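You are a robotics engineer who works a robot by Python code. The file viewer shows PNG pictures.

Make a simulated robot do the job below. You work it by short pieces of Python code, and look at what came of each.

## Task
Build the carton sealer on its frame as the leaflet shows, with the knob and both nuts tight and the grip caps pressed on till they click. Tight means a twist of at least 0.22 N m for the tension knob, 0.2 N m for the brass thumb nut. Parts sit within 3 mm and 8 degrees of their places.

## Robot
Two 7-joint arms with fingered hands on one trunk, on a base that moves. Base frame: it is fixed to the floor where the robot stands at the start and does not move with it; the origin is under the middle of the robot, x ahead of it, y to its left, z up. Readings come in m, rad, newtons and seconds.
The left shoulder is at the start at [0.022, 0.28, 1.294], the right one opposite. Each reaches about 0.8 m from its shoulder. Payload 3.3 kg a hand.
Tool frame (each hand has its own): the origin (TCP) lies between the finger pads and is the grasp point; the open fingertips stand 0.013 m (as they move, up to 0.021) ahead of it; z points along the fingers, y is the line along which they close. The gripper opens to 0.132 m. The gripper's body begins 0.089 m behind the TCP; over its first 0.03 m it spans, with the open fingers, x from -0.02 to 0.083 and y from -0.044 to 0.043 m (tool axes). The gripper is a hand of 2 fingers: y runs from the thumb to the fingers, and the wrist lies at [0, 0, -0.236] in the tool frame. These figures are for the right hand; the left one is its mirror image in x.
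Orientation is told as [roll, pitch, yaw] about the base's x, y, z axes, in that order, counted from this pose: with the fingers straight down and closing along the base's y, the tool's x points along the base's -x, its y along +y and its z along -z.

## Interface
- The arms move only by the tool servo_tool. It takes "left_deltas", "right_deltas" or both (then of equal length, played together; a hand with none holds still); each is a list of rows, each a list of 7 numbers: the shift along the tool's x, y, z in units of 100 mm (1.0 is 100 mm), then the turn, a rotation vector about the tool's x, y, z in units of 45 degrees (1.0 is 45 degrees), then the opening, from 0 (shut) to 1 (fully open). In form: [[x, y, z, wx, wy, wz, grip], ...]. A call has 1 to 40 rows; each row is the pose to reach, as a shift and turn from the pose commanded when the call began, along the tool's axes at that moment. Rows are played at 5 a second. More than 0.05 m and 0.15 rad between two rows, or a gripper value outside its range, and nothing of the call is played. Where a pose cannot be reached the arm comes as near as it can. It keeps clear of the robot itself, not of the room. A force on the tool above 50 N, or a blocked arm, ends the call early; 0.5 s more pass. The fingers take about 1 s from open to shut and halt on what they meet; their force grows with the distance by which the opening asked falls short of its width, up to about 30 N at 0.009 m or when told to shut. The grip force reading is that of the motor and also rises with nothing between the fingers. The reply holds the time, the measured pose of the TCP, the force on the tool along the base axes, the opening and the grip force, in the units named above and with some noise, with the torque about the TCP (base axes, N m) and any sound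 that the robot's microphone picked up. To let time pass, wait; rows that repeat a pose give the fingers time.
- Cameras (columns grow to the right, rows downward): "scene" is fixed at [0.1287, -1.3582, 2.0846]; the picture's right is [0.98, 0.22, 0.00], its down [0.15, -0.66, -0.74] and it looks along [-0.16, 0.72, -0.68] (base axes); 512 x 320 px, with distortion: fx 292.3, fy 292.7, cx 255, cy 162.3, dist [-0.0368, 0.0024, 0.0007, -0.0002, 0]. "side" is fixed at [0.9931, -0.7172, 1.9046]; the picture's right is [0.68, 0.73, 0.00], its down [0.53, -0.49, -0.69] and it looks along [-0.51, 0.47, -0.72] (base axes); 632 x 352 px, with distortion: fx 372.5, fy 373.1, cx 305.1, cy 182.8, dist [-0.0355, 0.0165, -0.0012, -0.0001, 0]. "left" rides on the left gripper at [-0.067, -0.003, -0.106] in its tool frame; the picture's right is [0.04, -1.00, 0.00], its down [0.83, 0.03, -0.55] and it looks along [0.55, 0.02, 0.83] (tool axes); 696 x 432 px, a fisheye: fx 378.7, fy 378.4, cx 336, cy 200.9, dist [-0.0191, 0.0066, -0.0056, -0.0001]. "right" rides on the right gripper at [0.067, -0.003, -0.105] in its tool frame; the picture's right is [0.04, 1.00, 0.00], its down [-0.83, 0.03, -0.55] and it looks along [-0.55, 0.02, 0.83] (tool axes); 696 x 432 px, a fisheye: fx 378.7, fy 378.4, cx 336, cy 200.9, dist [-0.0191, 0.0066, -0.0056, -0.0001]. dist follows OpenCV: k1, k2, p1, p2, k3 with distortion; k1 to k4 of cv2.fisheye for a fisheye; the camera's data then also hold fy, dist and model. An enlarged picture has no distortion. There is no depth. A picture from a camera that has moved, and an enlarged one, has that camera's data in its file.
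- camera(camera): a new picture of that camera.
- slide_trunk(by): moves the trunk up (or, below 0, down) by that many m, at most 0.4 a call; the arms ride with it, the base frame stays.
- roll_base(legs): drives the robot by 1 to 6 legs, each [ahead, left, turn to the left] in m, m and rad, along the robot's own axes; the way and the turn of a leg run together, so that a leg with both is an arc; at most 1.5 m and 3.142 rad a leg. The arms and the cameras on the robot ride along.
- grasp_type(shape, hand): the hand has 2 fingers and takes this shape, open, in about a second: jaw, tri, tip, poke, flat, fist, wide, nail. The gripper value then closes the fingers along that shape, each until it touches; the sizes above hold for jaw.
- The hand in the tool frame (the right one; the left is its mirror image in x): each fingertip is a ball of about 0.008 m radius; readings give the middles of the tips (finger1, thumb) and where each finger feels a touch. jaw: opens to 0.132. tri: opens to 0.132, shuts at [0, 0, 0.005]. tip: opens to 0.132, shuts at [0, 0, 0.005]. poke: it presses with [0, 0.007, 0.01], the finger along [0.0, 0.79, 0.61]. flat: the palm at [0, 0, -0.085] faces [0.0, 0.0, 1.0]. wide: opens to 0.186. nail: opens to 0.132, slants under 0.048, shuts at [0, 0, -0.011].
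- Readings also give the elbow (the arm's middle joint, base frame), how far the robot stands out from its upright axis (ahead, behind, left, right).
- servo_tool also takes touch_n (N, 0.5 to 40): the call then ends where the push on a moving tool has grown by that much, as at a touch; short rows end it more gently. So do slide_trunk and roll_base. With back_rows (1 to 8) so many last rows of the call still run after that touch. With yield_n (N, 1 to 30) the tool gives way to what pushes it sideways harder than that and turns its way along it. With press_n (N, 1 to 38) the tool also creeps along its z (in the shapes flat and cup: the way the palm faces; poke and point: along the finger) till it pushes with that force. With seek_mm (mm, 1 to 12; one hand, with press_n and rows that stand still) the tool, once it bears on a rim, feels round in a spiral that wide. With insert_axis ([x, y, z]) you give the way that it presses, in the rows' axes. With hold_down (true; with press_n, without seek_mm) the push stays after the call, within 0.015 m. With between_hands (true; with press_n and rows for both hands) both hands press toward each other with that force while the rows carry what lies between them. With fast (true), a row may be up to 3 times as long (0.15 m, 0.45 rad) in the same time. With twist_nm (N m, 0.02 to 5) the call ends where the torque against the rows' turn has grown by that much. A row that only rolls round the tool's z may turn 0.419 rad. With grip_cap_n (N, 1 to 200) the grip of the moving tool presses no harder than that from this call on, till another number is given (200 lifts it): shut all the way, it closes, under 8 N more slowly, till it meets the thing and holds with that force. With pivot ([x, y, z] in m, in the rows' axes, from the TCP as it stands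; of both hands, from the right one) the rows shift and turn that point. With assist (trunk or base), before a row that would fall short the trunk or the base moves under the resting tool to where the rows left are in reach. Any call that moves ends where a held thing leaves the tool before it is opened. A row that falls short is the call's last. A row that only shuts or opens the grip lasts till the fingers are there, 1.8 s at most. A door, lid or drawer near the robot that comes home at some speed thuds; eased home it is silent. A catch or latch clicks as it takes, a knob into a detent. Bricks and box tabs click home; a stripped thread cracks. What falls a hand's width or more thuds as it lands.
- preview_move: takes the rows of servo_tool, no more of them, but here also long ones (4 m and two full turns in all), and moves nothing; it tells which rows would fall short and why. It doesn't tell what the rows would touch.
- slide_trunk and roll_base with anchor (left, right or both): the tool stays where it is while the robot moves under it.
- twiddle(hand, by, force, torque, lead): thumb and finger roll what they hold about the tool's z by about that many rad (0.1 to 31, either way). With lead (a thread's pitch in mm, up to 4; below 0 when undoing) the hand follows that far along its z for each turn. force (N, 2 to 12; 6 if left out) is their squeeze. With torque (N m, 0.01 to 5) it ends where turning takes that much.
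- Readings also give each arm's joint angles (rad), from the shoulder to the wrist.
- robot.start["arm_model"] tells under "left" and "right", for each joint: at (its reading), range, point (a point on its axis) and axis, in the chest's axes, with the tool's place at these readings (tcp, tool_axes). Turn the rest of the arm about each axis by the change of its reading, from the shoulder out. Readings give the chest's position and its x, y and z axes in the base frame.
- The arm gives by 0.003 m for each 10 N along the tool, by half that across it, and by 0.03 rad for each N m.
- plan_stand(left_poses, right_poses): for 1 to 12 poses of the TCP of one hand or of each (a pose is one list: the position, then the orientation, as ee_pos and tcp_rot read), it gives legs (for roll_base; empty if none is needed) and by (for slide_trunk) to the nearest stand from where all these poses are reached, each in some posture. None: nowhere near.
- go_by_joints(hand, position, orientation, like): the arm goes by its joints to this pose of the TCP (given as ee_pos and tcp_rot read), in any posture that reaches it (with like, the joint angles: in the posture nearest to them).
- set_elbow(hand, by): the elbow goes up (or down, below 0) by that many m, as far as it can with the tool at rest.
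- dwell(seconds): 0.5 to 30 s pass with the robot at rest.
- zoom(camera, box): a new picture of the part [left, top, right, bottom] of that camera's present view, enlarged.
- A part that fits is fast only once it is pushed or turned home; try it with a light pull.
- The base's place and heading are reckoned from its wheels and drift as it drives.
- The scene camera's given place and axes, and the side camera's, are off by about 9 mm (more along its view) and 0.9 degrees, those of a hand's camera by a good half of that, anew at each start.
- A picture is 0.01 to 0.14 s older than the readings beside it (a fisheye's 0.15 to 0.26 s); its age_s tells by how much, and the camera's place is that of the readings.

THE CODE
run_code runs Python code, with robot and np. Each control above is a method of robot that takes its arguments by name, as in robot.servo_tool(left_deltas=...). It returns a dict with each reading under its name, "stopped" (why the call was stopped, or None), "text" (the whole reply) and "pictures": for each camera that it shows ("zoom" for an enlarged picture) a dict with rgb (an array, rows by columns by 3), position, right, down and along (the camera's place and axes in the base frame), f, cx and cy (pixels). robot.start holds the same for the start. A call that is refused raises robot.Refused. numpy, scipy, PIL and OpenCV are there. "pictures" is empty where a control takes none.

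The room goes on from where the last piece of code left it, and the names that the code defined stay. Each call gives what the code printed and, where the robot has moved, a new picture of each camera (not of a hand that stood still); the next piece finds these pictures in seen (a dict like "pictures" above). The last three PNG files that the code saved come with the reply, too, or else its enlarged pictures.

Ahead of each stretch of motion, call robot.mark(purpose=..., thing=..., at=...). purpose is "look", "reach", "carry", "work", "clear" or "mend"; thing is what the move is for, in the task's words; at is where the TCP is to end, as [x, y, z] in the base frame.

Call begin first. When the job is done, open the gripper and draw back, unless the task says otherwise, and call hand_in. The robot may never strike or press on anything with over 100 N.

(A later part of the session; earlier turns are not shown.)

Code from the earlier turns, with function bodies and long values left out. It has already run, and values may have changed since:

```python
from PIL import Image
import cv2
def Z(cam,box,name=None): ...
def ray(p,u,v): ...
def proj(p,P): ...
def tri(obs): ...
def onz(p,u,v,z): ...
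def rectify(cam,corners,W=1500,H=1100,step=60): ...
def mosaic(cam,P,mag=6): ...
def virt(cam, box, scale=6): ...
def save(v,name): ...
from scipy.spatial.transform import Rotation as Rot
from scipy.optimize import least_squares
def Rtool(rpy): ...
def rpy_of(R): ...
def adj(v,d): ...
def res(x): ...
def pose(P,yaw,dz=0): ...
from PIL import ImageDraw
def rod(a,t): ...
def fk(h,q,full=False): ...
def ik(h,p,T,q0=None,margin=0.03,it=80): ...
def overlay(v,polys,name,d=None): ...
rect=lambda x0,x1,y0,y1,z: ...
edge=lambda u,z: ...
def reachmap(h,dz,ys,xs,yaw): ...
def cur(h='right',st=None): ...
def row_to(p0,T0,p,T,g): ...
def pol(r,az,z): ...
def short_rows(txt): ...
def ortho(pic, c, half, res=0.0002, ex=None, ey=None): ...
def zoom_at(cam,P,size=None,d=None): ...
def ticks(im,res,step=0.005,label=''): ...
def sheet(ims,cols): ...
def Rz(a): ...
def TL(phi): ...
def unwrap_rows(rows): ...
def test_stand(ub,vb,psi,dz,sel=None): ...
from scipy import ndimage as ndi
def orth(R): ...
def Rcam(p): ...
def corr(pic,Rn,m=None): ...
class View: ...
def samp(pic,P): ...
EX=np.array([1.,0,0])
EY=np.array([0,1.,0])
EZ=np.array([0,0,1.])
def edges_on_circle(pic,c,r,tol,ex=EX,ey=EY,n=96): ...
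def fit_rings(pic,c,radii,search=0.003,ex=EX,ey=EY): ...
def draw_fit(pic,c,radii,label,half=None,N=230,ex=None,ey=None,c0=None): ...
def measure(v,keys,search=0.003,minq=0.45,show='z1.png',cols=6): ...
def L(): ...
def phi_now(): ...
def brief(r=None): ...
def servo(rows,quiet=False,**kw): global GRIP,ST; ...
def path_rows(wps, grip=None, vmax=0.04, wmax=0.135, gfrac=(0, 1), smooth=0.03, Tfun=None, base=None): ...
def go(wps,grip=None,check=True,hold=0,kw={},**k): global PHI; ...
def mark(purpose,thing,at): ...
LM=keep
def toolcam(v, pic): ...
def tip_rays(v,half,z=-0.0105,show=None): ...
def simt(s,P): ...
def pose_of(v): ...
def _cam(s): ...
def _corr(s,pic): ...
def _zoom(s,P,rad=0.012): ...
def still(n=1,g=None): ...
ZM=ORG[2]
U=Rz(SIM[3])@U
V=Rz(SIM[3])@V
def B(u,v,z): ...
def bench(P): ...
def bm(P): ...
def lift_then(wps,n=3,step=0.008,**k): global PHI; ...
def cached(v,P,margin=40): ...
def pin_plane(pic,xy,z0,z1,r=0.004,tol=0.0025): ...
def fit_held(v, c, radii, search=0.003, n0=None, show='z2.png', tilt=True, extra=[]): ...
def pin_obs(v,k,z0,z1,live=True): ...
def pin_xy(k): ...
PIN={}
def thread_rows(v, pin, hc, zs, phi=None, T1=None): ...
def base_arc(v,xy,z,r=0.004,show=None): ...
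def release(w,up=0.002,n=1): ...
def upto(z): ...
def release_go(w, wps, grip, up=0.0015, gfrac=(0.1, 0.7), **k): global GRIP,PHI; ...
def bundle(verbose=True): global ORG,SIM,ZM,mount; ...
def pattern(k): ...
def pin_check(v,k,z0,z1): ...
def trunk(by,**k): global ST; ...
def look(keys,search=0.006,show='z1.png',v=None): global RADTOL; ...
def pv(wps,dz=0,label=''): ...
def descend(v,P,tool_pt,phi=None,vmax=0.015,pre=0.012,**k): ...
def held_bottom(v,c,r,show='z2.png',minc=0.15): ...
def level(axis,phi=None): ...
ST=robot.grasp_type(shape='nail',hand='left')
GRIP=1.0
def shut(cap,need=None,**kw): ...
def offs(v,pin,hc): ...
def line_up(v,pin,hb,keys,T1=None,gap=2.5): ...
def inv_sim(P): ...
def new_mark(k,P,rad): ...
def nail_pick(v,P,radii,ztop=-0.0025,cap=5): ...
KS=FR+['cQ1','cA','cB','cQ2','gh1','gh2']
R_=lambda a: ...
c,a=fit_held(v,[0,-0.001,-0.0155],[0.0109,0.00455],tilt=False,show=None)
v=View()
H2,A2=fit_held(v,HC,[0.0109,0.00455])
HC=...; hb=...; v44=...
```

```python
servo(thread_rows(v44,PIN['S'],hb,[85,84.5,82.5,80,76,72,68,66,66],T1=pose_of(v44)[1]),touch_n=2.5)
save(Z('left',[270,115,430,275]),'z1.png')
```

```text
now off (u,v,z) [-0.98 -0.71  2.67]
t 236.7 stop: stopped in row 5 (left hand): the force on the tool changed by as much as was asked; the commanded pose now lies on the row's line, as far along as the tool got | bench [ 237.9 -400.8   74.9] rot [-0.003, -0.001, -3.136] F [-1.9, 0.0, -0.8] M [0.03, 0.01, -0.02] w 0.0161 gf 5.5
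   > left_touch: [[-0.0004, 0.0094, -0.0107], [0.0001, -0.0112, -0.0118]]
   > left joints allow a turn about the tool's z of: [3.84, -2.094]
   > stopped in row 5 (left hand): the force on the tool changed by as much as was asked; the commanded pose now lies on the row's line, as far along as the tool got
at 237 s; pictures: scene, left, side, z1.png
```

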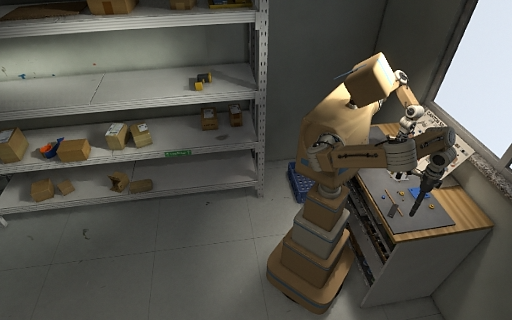

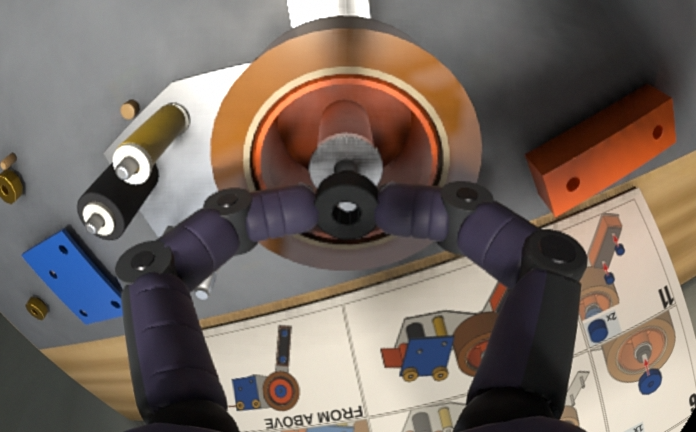

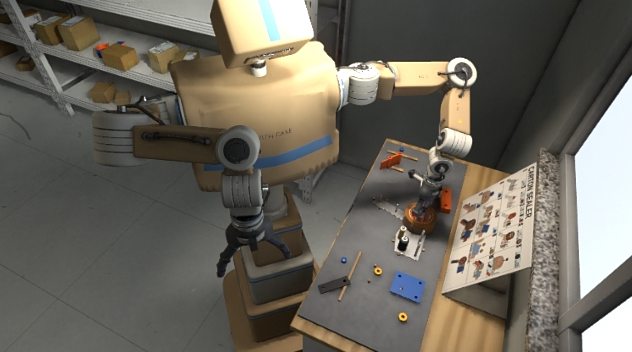

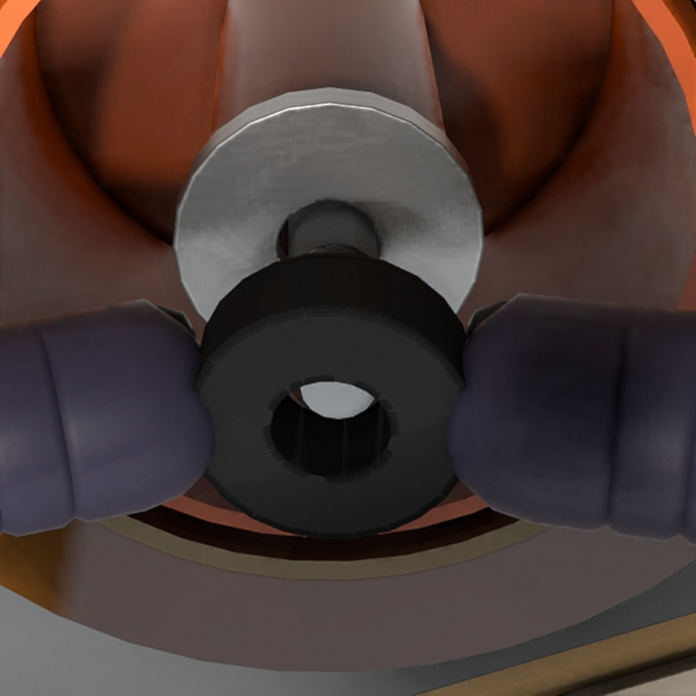

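```python
v45=look(KS,search=0.004,show=None)
HC,HA=fit_held(v45,HC,[0.0109,0.00455])
ax=Rot.from_rotvec([HA[0],HA[1],0]).as_matrix()[:,2];hb=HC+ax*0.008
print(offs(v45,PIN['S'],hb),offs(v45,PIN['S'],HC))
pin_check(v45,'S',64,68)
```

```text
rms 0.50 mount [-2.2  0.  -7.6 -1.5 -6.  -6.6] view d [-0.4 -0.5 -1.2 -0.6  0.6  0.9] last obs {'g5': 0.1, 'Q1t': 0.1, 'cQ1': 0.2, 'cA': 0.1, 'cB': 0.2, 'cQ2': 0.2, 'gh1': 0.2, 'gh2': 0.1}
held centre (tool mm) [ -1.22  -0.87 -14.54] tilt deg [ 3.6 -1.2] edge 0.019 q 0.69
[ 0.1663 -0.4015 -2.983 ] [ 0.1585 -0.9581  4.9977]
S offset -2.21 dir 69 halfwidth 4.11
at 237 s; pictures: z2.png
```

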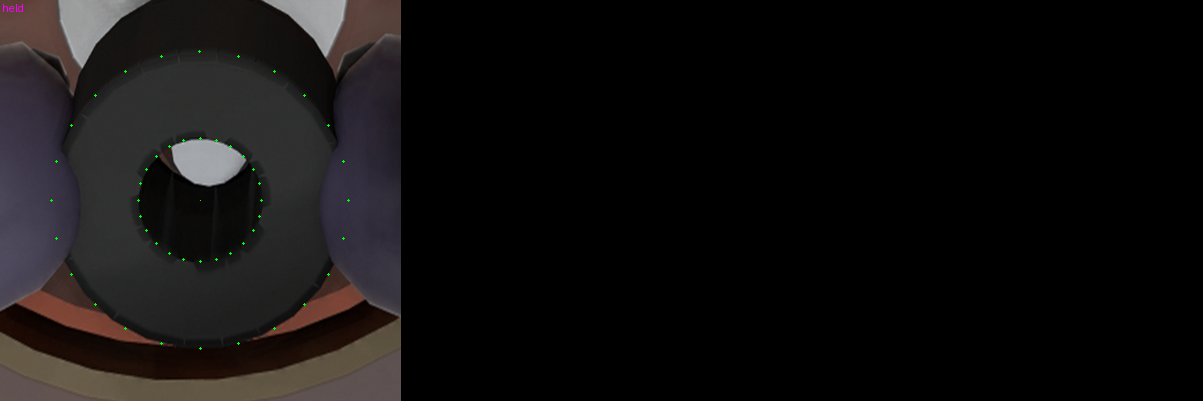

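```python
hm=(HC+hb)/2;hm[2]=hb[2]
servo(thread_rows(v45,PIN['S'],hm,[79,77,74,71,68,66,66],T1=pose_of(v45)[1]),touch_n=4)
save(Z('left',[270,115,430,275]),'z1.png')
```

```text
now off (u,v,z) [ 0.16 -0.67 -2.98]
t 238.2 stop: None | bench [ 236.7 -399.2   60.5] rot [-0.005, -0.001, -3.136] F [1.1, 0.6, 0.3] M [-0.01, 0.01, 0.01] w 0.0165 gf 4.7
   > left_touch: [[0.0001, 0.0091, -0.0117], [-0.0002, -0.0117, -0.0114]]
   > left joints allow a turn about the tool's z of: [3.84, -2.094]
at 238 s; pictures: scene, left, side, z1.png
```

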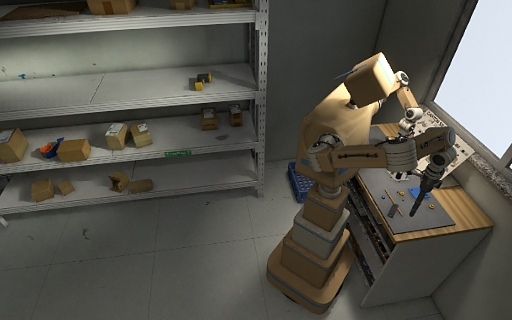

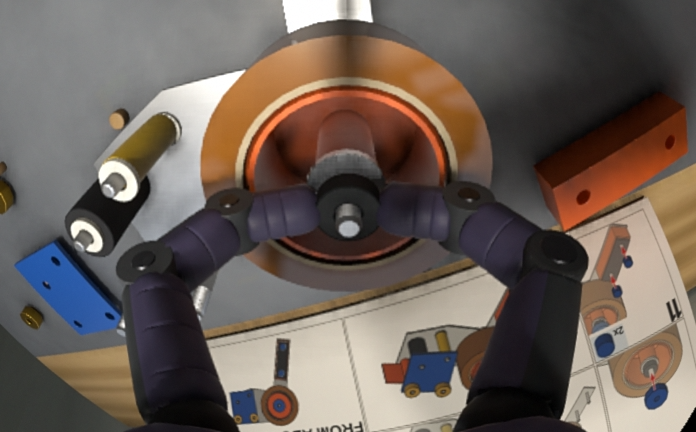

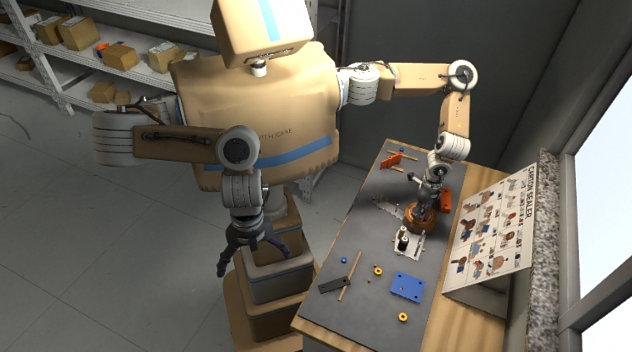

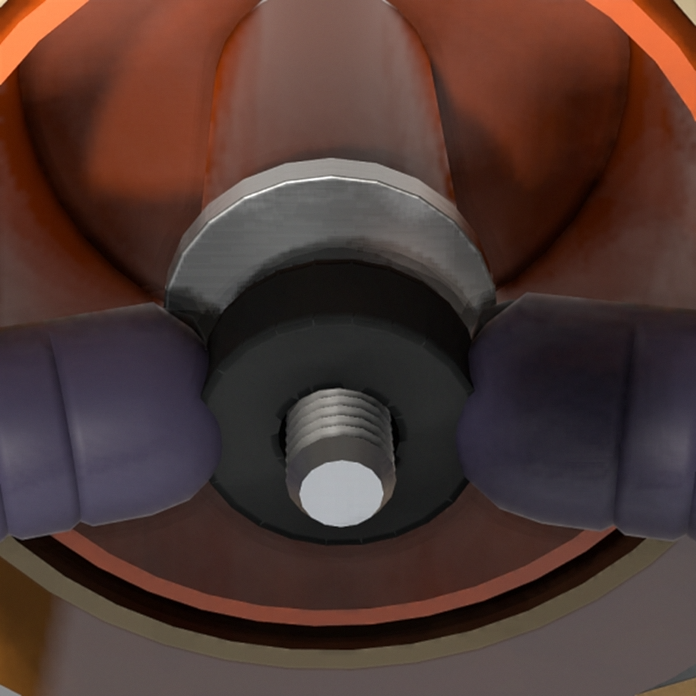

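```python
mark('clear','rubber ring',upto(106))
release(0.032,0.0)
go([(upto(106),-20)],grip=0.04/0.132)
v46=look(KS,show=None)
z=v46.zoom(PIN['S']-[0,0,0.008],0.016);save(z,'z1.png')
d=z['position']-PIN['S'];d[2]=0;d/=np.linalg.norm(d);e=np.cross(EZ,d)
zs=np.arange(0.066,0.0825,0.00003)
prof=samp(z,np.array([[ [PIN['S'][0],PIN['S'][1],ZM+h] +d*0.0038+e*o for h in zs] for o in np.linspace(-0.0008,0.0008,7)])).mean((0,2))
pr=prof-ndi.gaussian_filter1d(prof,40);sel=(zs>0.0715)&(zs<0.081)
ps=np.arange(0.0008,0.003,0.00001);amp=[abs(np.sum(pr[sel]*np.exp(2j*np.pi*zs[sel]/p_))) for p_ in ps];print('pitch',ps[np.argmax(amp)])
c,r,q=fit_rings(v46.zoom(PIN['S'],0.016),np.append(PIN['S'][:2],ZM+0.0694),[0.0109],0.002);print('ring',bm(c)-bm(PIN['S']),r,q)
mark('reach','tension knob',LM['knob'])
ST=robot.grasp_type(shape='tip',hand='left');GRIP=1.0
```

```text
t 240.7 stop: None | bench [ 237.5 -399.5  105.5] rot [0.001, 0.0, -3.127] F [-0.4, 0.2, -0.9] M [0.01, 0.03, -0.02] w 0.0384 gf 0.0
   > left joints allow a turn about the tool's z of: [3.84, -1.92]
rms 0.50 mount [-2.2  0.  -7.5 -1.5 -6.1 -6.7] view d [ 0.3 -0.5 -1.3 -1.8 -1.   0.8] last obs {'g5': 0.5, 'St': 0.6, 'cA': 0.2, 'cB': 0.3, 'gh1': 0.1, 'gh2': 0.3}
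pitch 0.0012500000000000011
ring [  0.    0.5 -13.9] [0.0109] 0.8229166666666666
at 242 s; pictures: scene, left, side, z1.png
```

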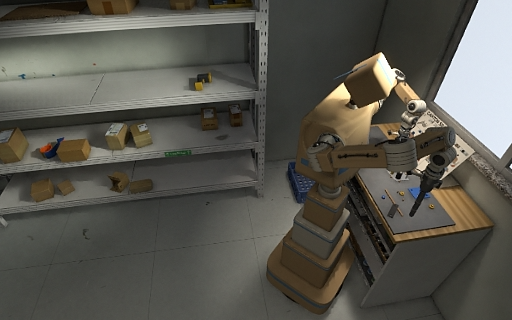

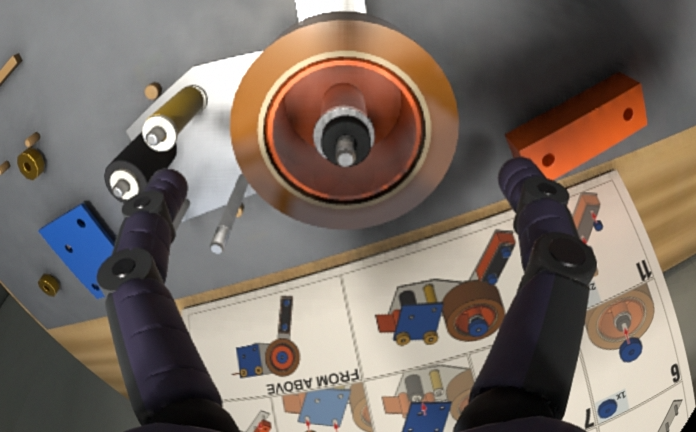

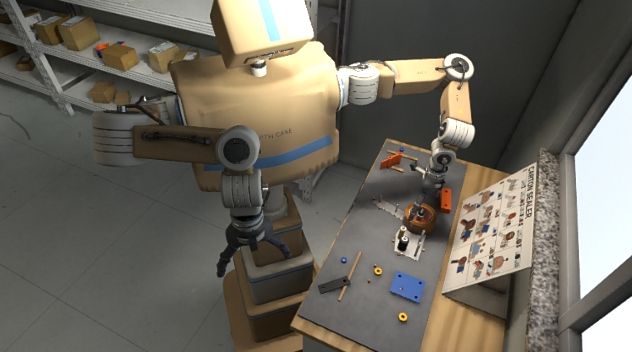

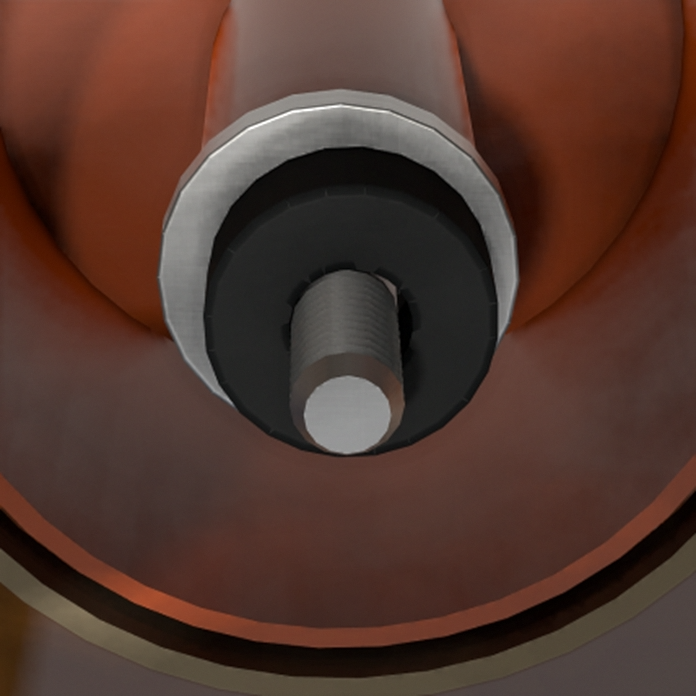

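```python
go([(B(235,-300,108),-5),(LM['knob']+[0,0,0.06],21),(LM['knob']+[0,0,0.03],21)],grip=0.05/0.132,gfrac=(0.0,0.7),hold=1)
print(ST['left_fingertips'])
v47=look(['knob','gh1','gh2','shE'])
p,T=pose_of(v47);print(T.T@(LM['knob']-p)*1000,bm(LM['knob']))
def fit_poly(pic,c,ap,ex=None,ey=None,N=10,tol=0.0015):
    ex=U if ex is None else ex;ey=V if ey is None else ey;c=np.array(c,float)
    a,rr,ok,w=edges_on_circle(pic,c,ap*1.02,tol,ex,ey,n=240);ok&=w>0.08
    P=np.stack([rr*np.cos(a),rr*np.sin(a)],1)[ok];best=None
    def f(x):
        Q=P-x[:2];an=x[2]+np.arange(N)*2*np.pi/N
        return np.max(Q@np.array([np.cos(an),np.sin(an)]),1)-x[3]
    for t in np.arange(4)*2*np.pi/N/4:
        s=least_squares(f,[0,0,t,ap],loss='cauchy',f_scale=0.0001,x_scale=[.001,.001,.1,.001])
        if best is None or s.cost<best.cost: best=s
    x=best.x;return c+ex*x[0]+ey*x[1],np.degrees(x[2])%(360/N),x[3],np.mean(np.abs(best.fun)<0.00015)
z=v47.zoom(LM['knob'],0.024);c,an,ap,q=fit_poly(z,LM['knob'],0.0171);print(bm(c),an,ap,q)
save(z,'z2.png')
```

```text
t 244.5 stop: None | bench [232.  -60.3  42.5] rot [0.004, 0.007, -2.419] F [0.2, -0.4, -0.5] M [0.02, -0.02, -0.01] w 0.0508 gf 0.1
   > left joints allow a turn about the tool's z of: [4.189, -3.316]
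[[0.0005, 0.0323, 0.005], [-0.0002, -0.0325, 0.004]]
rms 0.50 mount [-2.2  0.  -7.5 -1.5 -6.1 -6.7] view d [-0.1  0.4 -1.3 -0.1  0.3  1.5] last obs {'knob': 0.4, 'gh1': 0.5}
[-3.8818 -1.5235 29.2862] [229.2 -59.   13.6]
[229.2 -58.7  13.6] 3.614045186147335 0.0168969945329417 0.4957983193277311
at 244 s; pictures: scene, left, side, z1.png, z2.png
```

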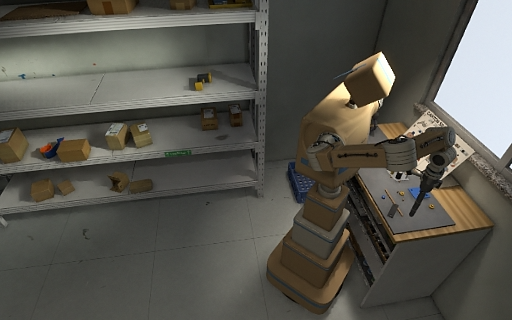

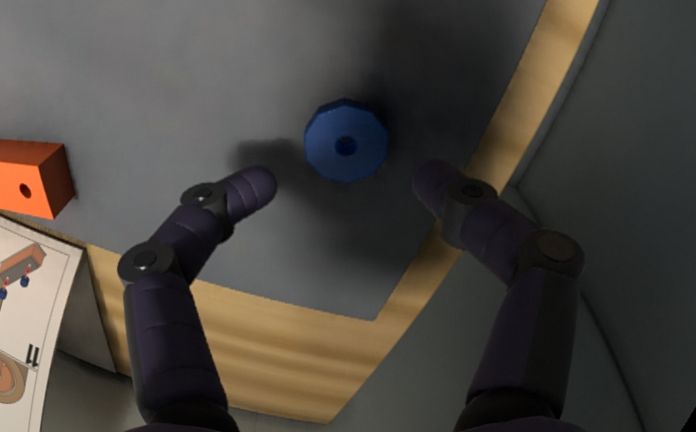

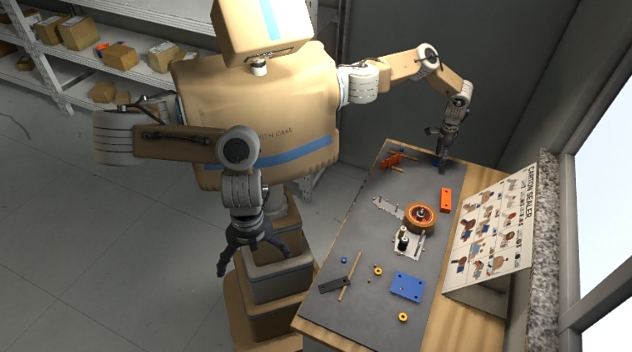

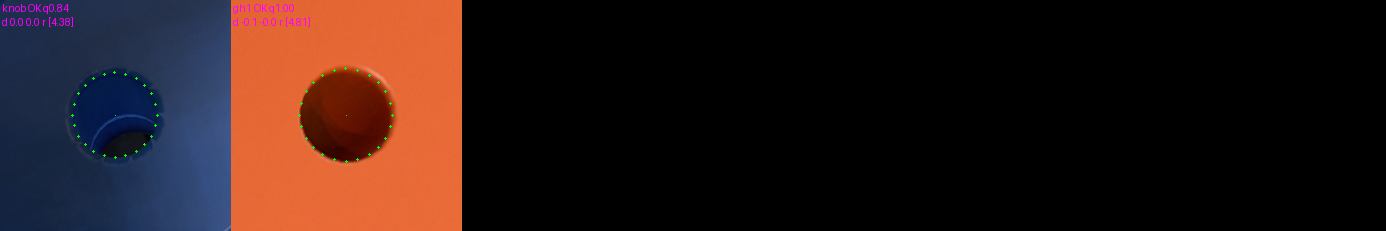

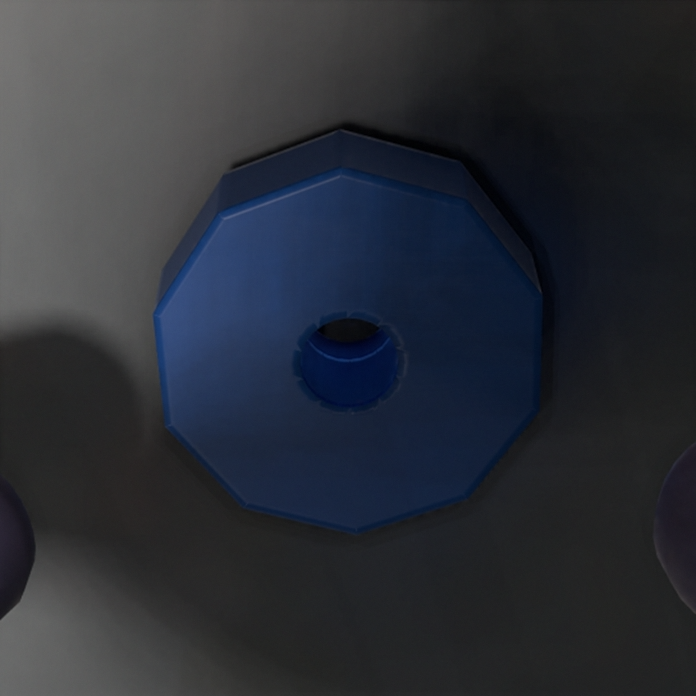

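```python
def held_poly(v,c,ap,rh,show='z2.png'):
    p,T=pose_of(v);c=np.array(c,float);pic=v.zoom(p+T@c,ap+0.006)
    w=dict(pic);w['position']=T.T@(pic['position']-p)
    for k in('right','down','along'): w[k]=T.T@pic[k]
    o=w['position'];c,r,q=fit_rings(w,c,[rh],0.003,EX,-EY)
    for it in range(2):
        c2,an,a2,q2=fit_poly(w,c,ap,EX,-EY,tol=0.0012 if it==0 else 0.0006)
        s=a2/ap;c=o+(c-o)/s;c2=o+(c2-o)/s
    print('hole',np.round(c*1000,2),'r',np.round(r*1000,2),'q %.2f'%q,'poly',np.round(c2*1000,2),'angle %.1f q %.2f'%(an,q2))
    if show:
        im=Image.fromarray(draw_fit(w,c,[rh],'held',half=ap*1.35,N=500,ex=-EY,ey=-EX));dr=ImageDraw.Draw(im);res=2*ap*1.35/500
        for k in range(10):
            a=np.radians(an+18+36*k);d=(c2-c)+(EX*np.cos(a)-EY*np.sin(a))*ap/np.cos(np.pi/10);x,y=250-d[1]/res,250+d[0]/res;dr.ellipse([x-2,y-2,x+2,y+2],fill='red')
        im.save(show)
    return c,c2,an
descend(v47,LM['knob'],[0,-0.0005,0.001],pre=0.014,vmax=0.01,kw=dict(touch_n=3))
v48=look(['knob','gh1'],show=None);p,T=pose_of(v48);c=T.T@(LM['knob']-p);print(c*1000)
held_poly(v48,c,0.0169,0.00438)
```

```text
t 246.6 stop: stopped in row 6 (left hand): the force on the tool changed by as much as was asked; the commanded pose now lies on the row's line, as far along as the tool got | bench [229.2 -59.4  14.6] rot [-0.001, 0.0, -2.418] F [0.9, 0.0, 1.4] M [-0.04, -0.07, 0.0] w 0.0499 gf 0.0
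   > left_touch: [[-0.0004, 0.0321, 0.0152], -]
   > left joints allow a turn about the tool's z of: [3.142, -4.363]
   > stopped in row 6 (left hand): the force on the tool changed by as much as was asked; the commanded pose now lies on the row's line, as far along as the tool got
rms 0.50 mount [-2.2  0.  -7.5 -1.5 -6.1 -6.7] view d [-0.2  0.9  0.3  0.3  0.   0.1] last obs {'knob': 0.1}
[ 0.4656 -1.2365  2.7155]
hole [-0.47 -1.24  1.2 ] r [4.44] q 0.82 poly [-0.43 -1.54  1.2 ] angle 18.6 q 0.58
at 247 s; pictures: scene, left, side, z2.png
```

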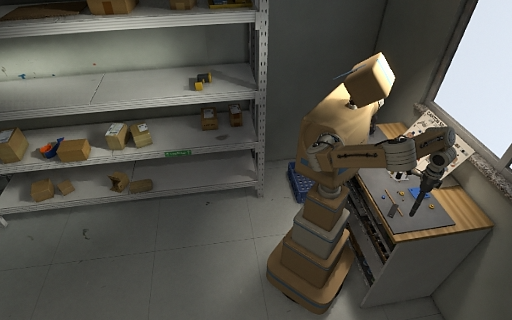

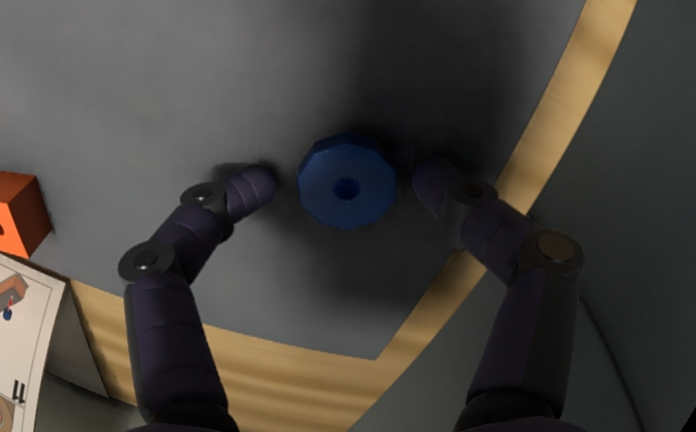

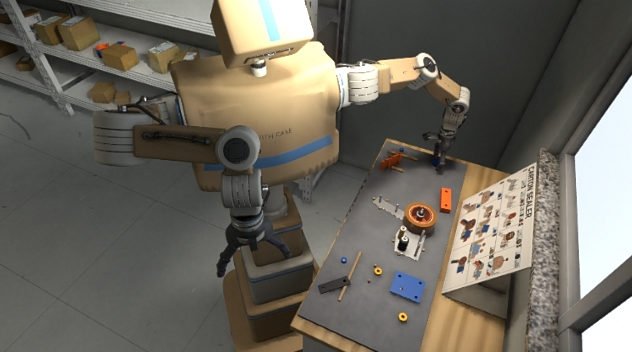

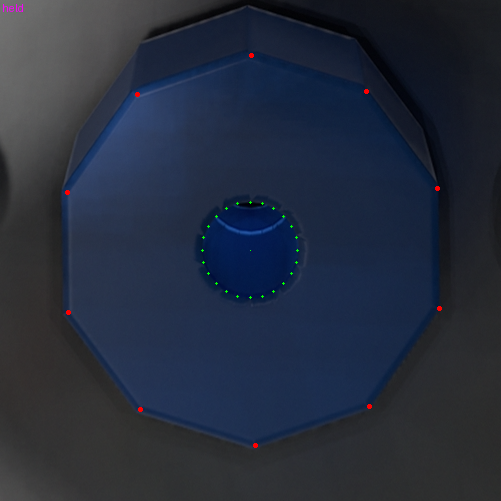

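```python
shut(10);print(ST['left_fingertips'])
mark('carry','tension knob',PIN['S']+[0,0,0.012])
go([(upto(36),21)],vmax=0.012,hold=1)
v=View();H1,_,_=held_poly(v,[-0.0003,-0.001,0.0014],0.0169,0.00438,show=None)
go([(B(235,-150,50),10),(B(236,-310,112),-15),(PIN['S']+[0,0,0.032],-20),(PIN['S']+[0,0,0.027],-20)],smooth=0.02,vmax=0.032,hold=1)
assert ST['stopped'] is None and 'left_touch' in ST['text']
v49=look(KS)
HC,H2,an=held_poly(v49,H1,0.0169,0.00438)
save(Z('left',[260,90,430,260]),'z3.png')
```

```text
t 248.3 stop: None | bench [228.9 -59.3  14.3] rot [-0.001, 0.0, -2.417] F [1.0, 0.0, 1.9] M [-0.04, -0.02, 0.0] w 0.0328 gf 10.0
   > left_mean force: [0.81, -1.06, 2.34]
   > left_touch: [[0.0003, 0.0231, 0.0057], [-0.001, -0.0138, 0.0043]]
   > right_mean force: [-0.08, -0.11, -0.06]
   > left joints allow a turn about the tool's z of: [3.142, -4.363]
[[0.0002, 0.027, 0.0045], [-0.0002, -0.0194, 0.0042]]
t 249.5 stop: None | bench [228.5 -60.7  36.7] rot [-0.003, 0.0, -2.418] F [-0.3, -0.3, 0.0] M [-0.02, -0.01, -0.02] w 0.0329 gf 10.0
   > left_touch: [[0.0015, 0.0231, 0.0055], [-0.0002, -0.014, 0.0044]]
   > left joints allow a turn about the tool's z of: [4.189, -4.189]
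hole [-0.59  2.52 -0.2 ] r [4.2] q 0.25 poly [-0.88  3.09 -0.2 ] angle 21.4 q 0.56
t 252.7 stop: None | bench [ 237.8 -396.1  110.7] rot [0.006, 0.001, -3.129] F [-0.2, 0.3, 0.2] M [0.0, -0.02, 0.01] w 0.0328 gf 9.5
   > left_touch: [[0.0012, 0.0208, 0.005], [-0.0028, -0.014, 0.0036]]
   > left joints allow a turn about the tool's z of: [3.84, -1.92]
rms 0.49 mount [-2.2  0.  -7.5 -1.5 -6.1 -6.7] view d [ 0.4  0.2  0.  -0.3 -0.4  0.6] last obs {'g5': 0.4, 'cQ1': 0.4, 'cA': 0.2, 'cB': 0.1, 'cQ2': 0.0, 'gh1': 0.2, 'gh2': 0.1}
hole [-1.67  3.37 -1.78] r [4.32] q 0.82 poly [-1.75  3.29 -1.78] angle 24.6 q 0.77
at 253 s; pictures: scene, left, side, z1.png, z2.png, z3.png
```

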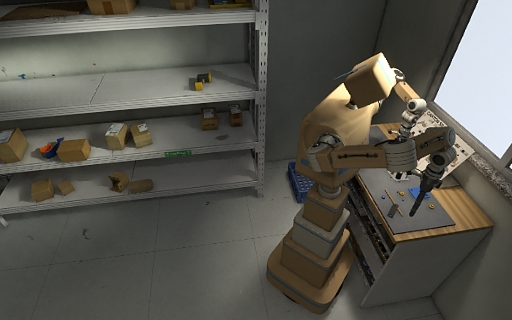

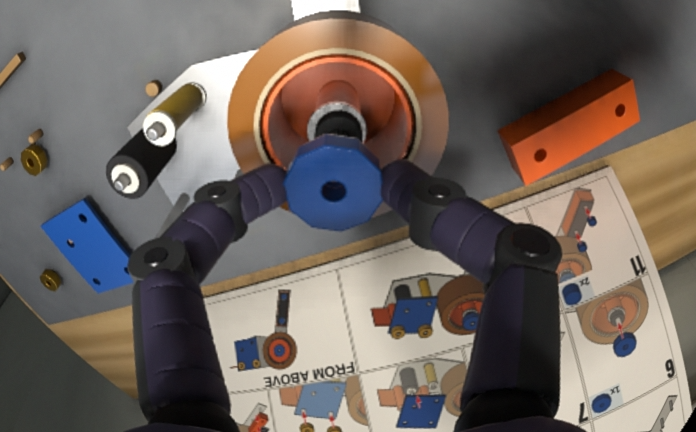

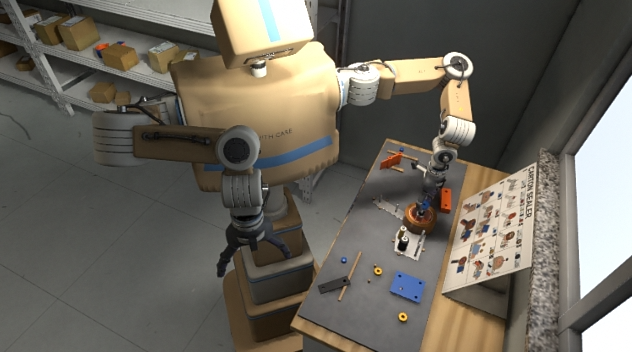

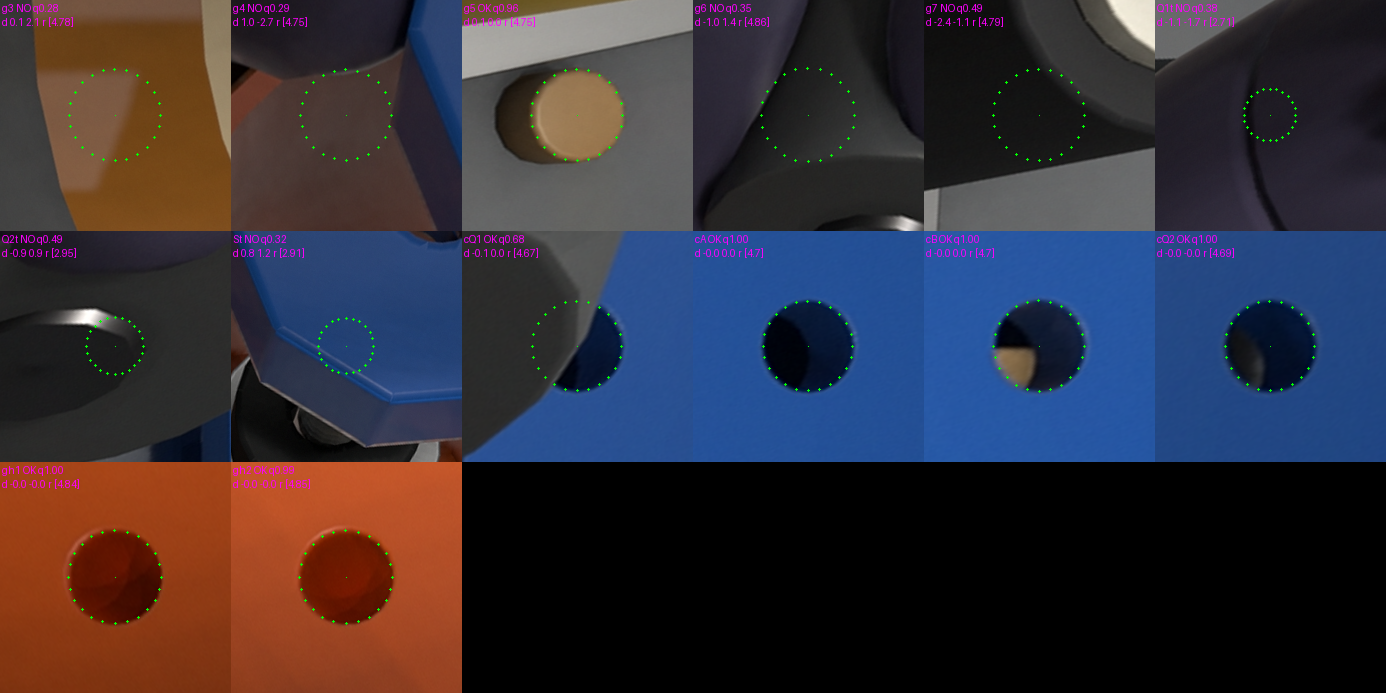

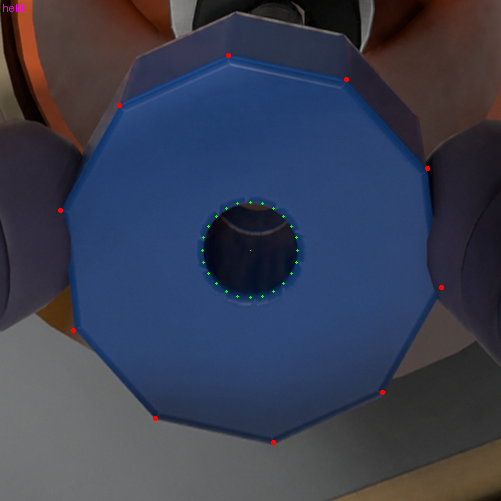

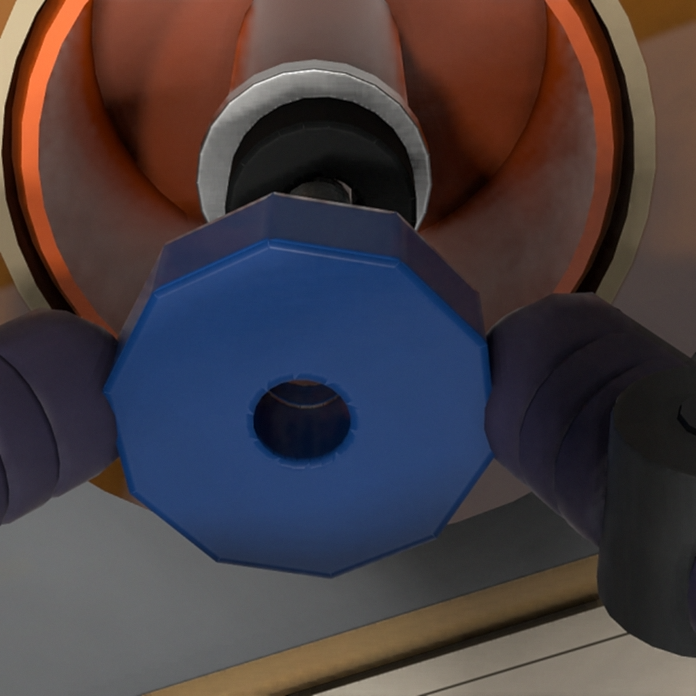

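```python
def edge_pts(w,P,Nn,tol):
    # P: model points, Nn: outward unit directions (3D); returns the found edge pixels
    q=proj(w,P);n=proj(w,P+Nn*1e-4)-q
    return q,n
def find_edges(w,P,Tn,tolpx,thr=0.06):
    q=proj(w,P);t=proj(w,P+Tn*1e-4)-q;t/=np.linalg.norm(t,axis=1,keepdims=True);n=np.stack([-t[:,1],t[:,0]],1)
    s=np.arange(-tolpx-5,tolpx+5.01,0.5);G=(q[:,None]+n[:,None]*s[None,:,None]).astype(np.float32)
    im=np.sqrt(cv2.remap(cv2.GaussianBlur(w['rgb'].astype(np.float32),(0,0),0.8),G[...,0],G[...,1],cv2.INTER_LINEAR,borderMode=cv2.BORDER_REPLICATE))
    g=np.linalg.norm(ndi.gaussian_filter1d(im,2,axis=1,order=1),axis=2)*2;g[:,np.abs(s)>tolpx]=0
    k=g.argmax(1);gm=g.max(1);H,W=w['rgb'].shape[:2]
    ok=(gm>thr)&(np.abs(s[k])<tolpx-0.6)&(q[:,0]>3)&(q[:,1]>3)&(q[:,0]<W-4)&(q[:,1]<H-4)
    return q+n*s[k][:,None],n,ok
def toolpic(v,pic):
    p,T=pose_of(v);w=dict(pic);w['position']=T.T@(pic['position']-p)
    for k in('right','down','along'): w[k]=T.T@pic[k]
    return w
def fit_model(w,model,x0,tols=(14,6,3),prior=None):
    # x: centre(3), tilt(2), turn; model(x)-> points, tangents in the tool frame
    x=np.array(x0,float);x00=x.copy()
    for tol in tols:
        sel=model(x,None);P,Tn=model(x,sel);E,n,ok=find_edges(w,P,Tn,tol)
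        def f(y):
            r=np.sum((proj(w,model(y,sel)[0])-E)*n,1)[ok]
            return np.concatenate([r,(y-x00)/(prior if prior is not None else [.01,.01,.01,.2,.2,.5])])
        s=least_squares(f,x,loss='cauchy',f_scale=max(0.7,tol/5),x_scale=[.001]*3+[.02]*3);x=s.x
    inl=np.abs(s.fun[:ok.sum()])<1.2
    im=Image.fromarray(w['rgb']);dr=ImageDraw.Draw(im)
    for a in proj(w,model(x,sel)[0])[::2]: dr.ellipse([a[0]-1,a[1]-1,a[0]+1,a[1]+1],fill='lime')
    return x,inl.sum()/len(P),np.array(im)
def Rx(x): return Rot.from_rotvec([x[3],x[4],0]).as_matrix()@Rz(x[5])
def nut_model(ap,h,rh,cam,ch=0.0004):
    an=np.arange(10)*2*np.pi/10;N=np.stack([np.cos(an),np.sin(an),0*an],1);Tt=np.stack([-np.sin(an),np.cos(an),0*an],1);L_=ap*np.tan(np.pi/10)*0.8
    def model(x,sel):
        R=Rx(x)
        if sel is None:
            vis=((cam-(x[:3]+ap*N@R.T))*(N@R.T)).sum(1)>0
            return vis
        P=[];T_=[]
        for k in range(10):
            for s in np.linspace(-L_,L_,14): P.append(N[k]*ap+Tt[k]*s+EZ*((h-ch) if sel[k] else ch));T_.append(Tt[k])
        for a in np.linspace(0,2*np.pi,40,endpoint=False): P.append([rh*np.cos(a),rh*np.sin(a),ch]);T_.append([-np.sin(a),np.cos(a),0])
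        return x[:3]+np.array(P)@R.T,np.array(T_)@R.T
    return model
ims=[]
for v,c,an in[(v48,[0,-0.0013,0.0016],-18.6),(v49,[-0.0004,0.0033,0.0003],-24.6)]:
    p,T=pose_of(v);pic=max([_corr(v,z) for z in v.z.values() if np.linalg.norm(proj(_corr(v,z),p+T@np.array(c))-348)<60],key=lambda z:-z['f']);w=toolpic(v,pic)
    for h in(0.010,0.011):
        x,q,im=fit_model(w,nut_model(0.01712,h,0.00438,w['position']),list(c)+[0,0,np.radians(an)]);print(h,np.round(x[:3]*1000,2),np.round(np.degrees(x[3:]),1),q)
    ims.append(im)
save(sheet(ims,2),'z1.png')
```

```text
0.01 [-1.49 -1.09 -0.6 ] [  0.6  -0.8 -19. ] 0.6388888888888888
0.011 [-0.59 -1.24  0.57] [  0.3  -0.7 -18.8] 0.7333333333333333
0.01 [-0.47  3.42 -0.35] [  0.7  -0.2 -24.6] 0.7
0.011 [-0.28  3.43 -0.06] [  0.7   0.1 -24.3] 0.7666666666666667
at 253 s; pictures: z1.png
```

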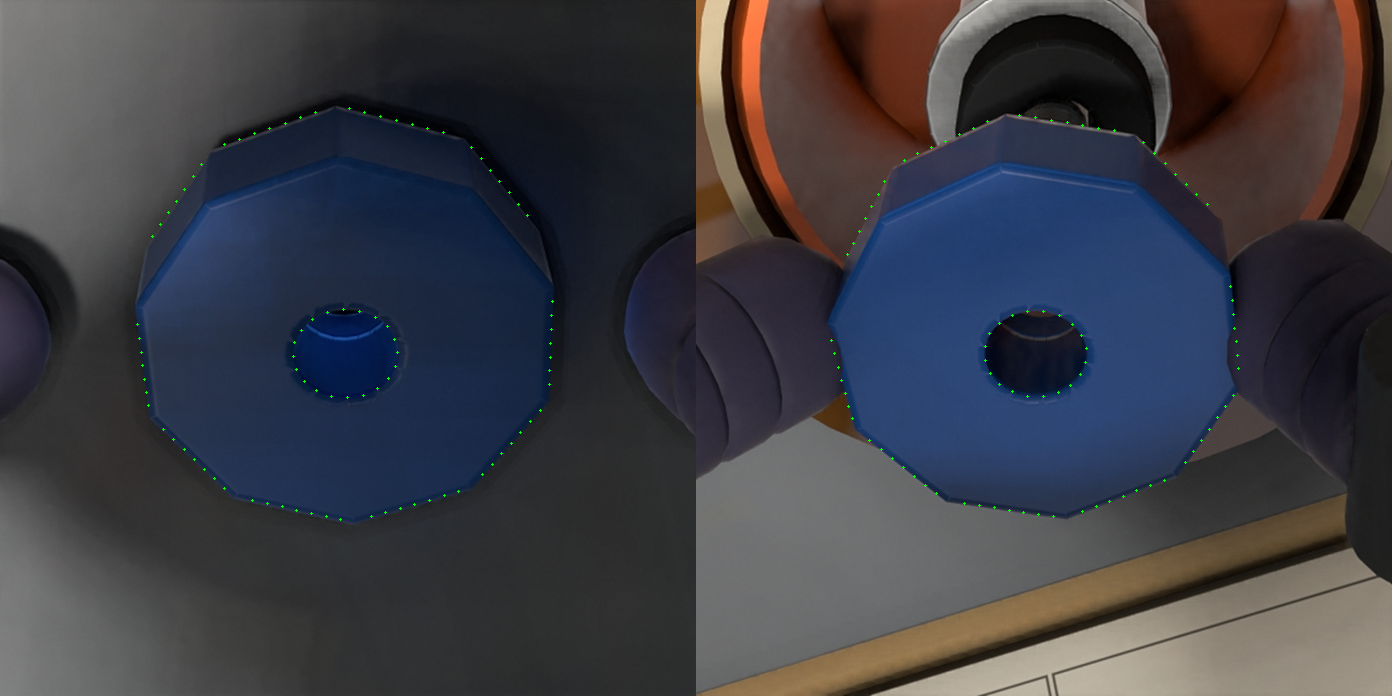

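```python
HK=x[:3].copy();hb=HK+Rx(x)[:,2]*0.0136+[0.0001,0,0.0002]
def held_nut(v,x0,ap,h,rh,show='z2.png'):
    p,T=pose_of(v);w=toolpic(v,v.zoom(p+T@np.array(x0[:3]),ap+0.006))
    x,q,im=fit_model(w,nut_model(ap,h,rh,w['position']),x0);print('nut',np.round(x[:3]*1000,2),np.round(np.degrees(x[3:]),1),'q %.2f'%q)
    if show: save(im,show)
    return x
XK=x.copy()
v50=line_up(v49,PIN['S'],hb,KS,gap=3.5)
XK=held_nut(v50,XK,0.01712,0.011,0.00438)
hb=XK[:3]+Rx(XK)[:,2]*0.0136
servo(thread_rows(v50,PIN['S'],hb,[85,84.5,83,81.5,80,78.5,77,75.5,74,74],T1=pose_of(v50)[1]),touch_n=3.5)
v51=look(KS,search=0.004,show=None);XK=held_nut(v51,XK,0.01712,0.011,0.00438)
hb=XK[:3]+Rx(XK)[:,2]*0.0136;print(offs(v51,PIN['S'],hb))
```

```text
now off (u,v,z) [ 0.66 -1.21 15.43]
t 253.7 stop: None | bench [ 236.6 -395.7   99.9] rot [0.001, 0.007, -3.13] F [-0.1, 0.4, -0.1] M [0.0, 0.0, 0.0] w 0.0328 gf 10.2
   > left_touch: [[0.0009, 0.0218, 0.0045], [-0.0019, -0.0146, 0.0039]]
   > left joints allow a turn about the tool's z of: [3.84, -2.094]
rms 0.49 mount [-2.2  0.  -7.5 -1.5 -6.  -6.7] view d [ 0.2  0.5 -0.7  0.2  0.3  1.7] last obs {'g5': 0.2, 'cQ1': 0.4, 'cA': 0.1, 'cB': 0.0, 'cQ2': 0.2, 'gh1': 0.1, 'gh2': 0.1}
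left over [ 1.34 -0.46  2.59]
nut [-0.39  3.36 -0.3 ] [  0.9  -0.2 -24.5] q 0.78
now off (u,v,z) [ 1.12 -0.27  3.03]
t 256.4 stop: stopped in row 10 (left hand): the force on the tool changed by as much as was asked; the commanded pose now lies on the row's line, as far along as the tool got | bench [ 236.3 -395.2   87.2] rot [0.002, 0.005, -3.129] F [-0.5, 3.3, 1.2] M [0.02, 0.0, 0.01] w 0.0321 gf 9.7
   > left_touch: [[0.0021, 0.0198, 0.0044], [-0.0015, -0.0136, 0.0037]]
   > left joints allow a turn about the tool's z of: [3.84, -2.094]
   > stopped in row 10 (left hand): the force on the tool changed by as much as was asked; the commanded pose now lies on the row's line, as far along as the tool got
rms 0.48 mount [-2.2  0.  -7.5 -1.5 -6.  -6.7] view d [ 0.6  0.1  0.4  0.  -0.3  0.2] last obs {'g5': 0.1, 'Q2t': 0.1, 'cQ1': 0.0, 'cA': 0.4, 'cB': 0.2, 'cQ2': 0.1, 'gh1': 0.2, 'gh2': 0.2}
nut [ 1.07  2.56 -0.49] [ -0.3  -0.8 -29.7] q 0.79
[-0.0623 -0.1321 -9.0321]
at 256 s; pictures: scene, left, side, z1.png, z2.png
```

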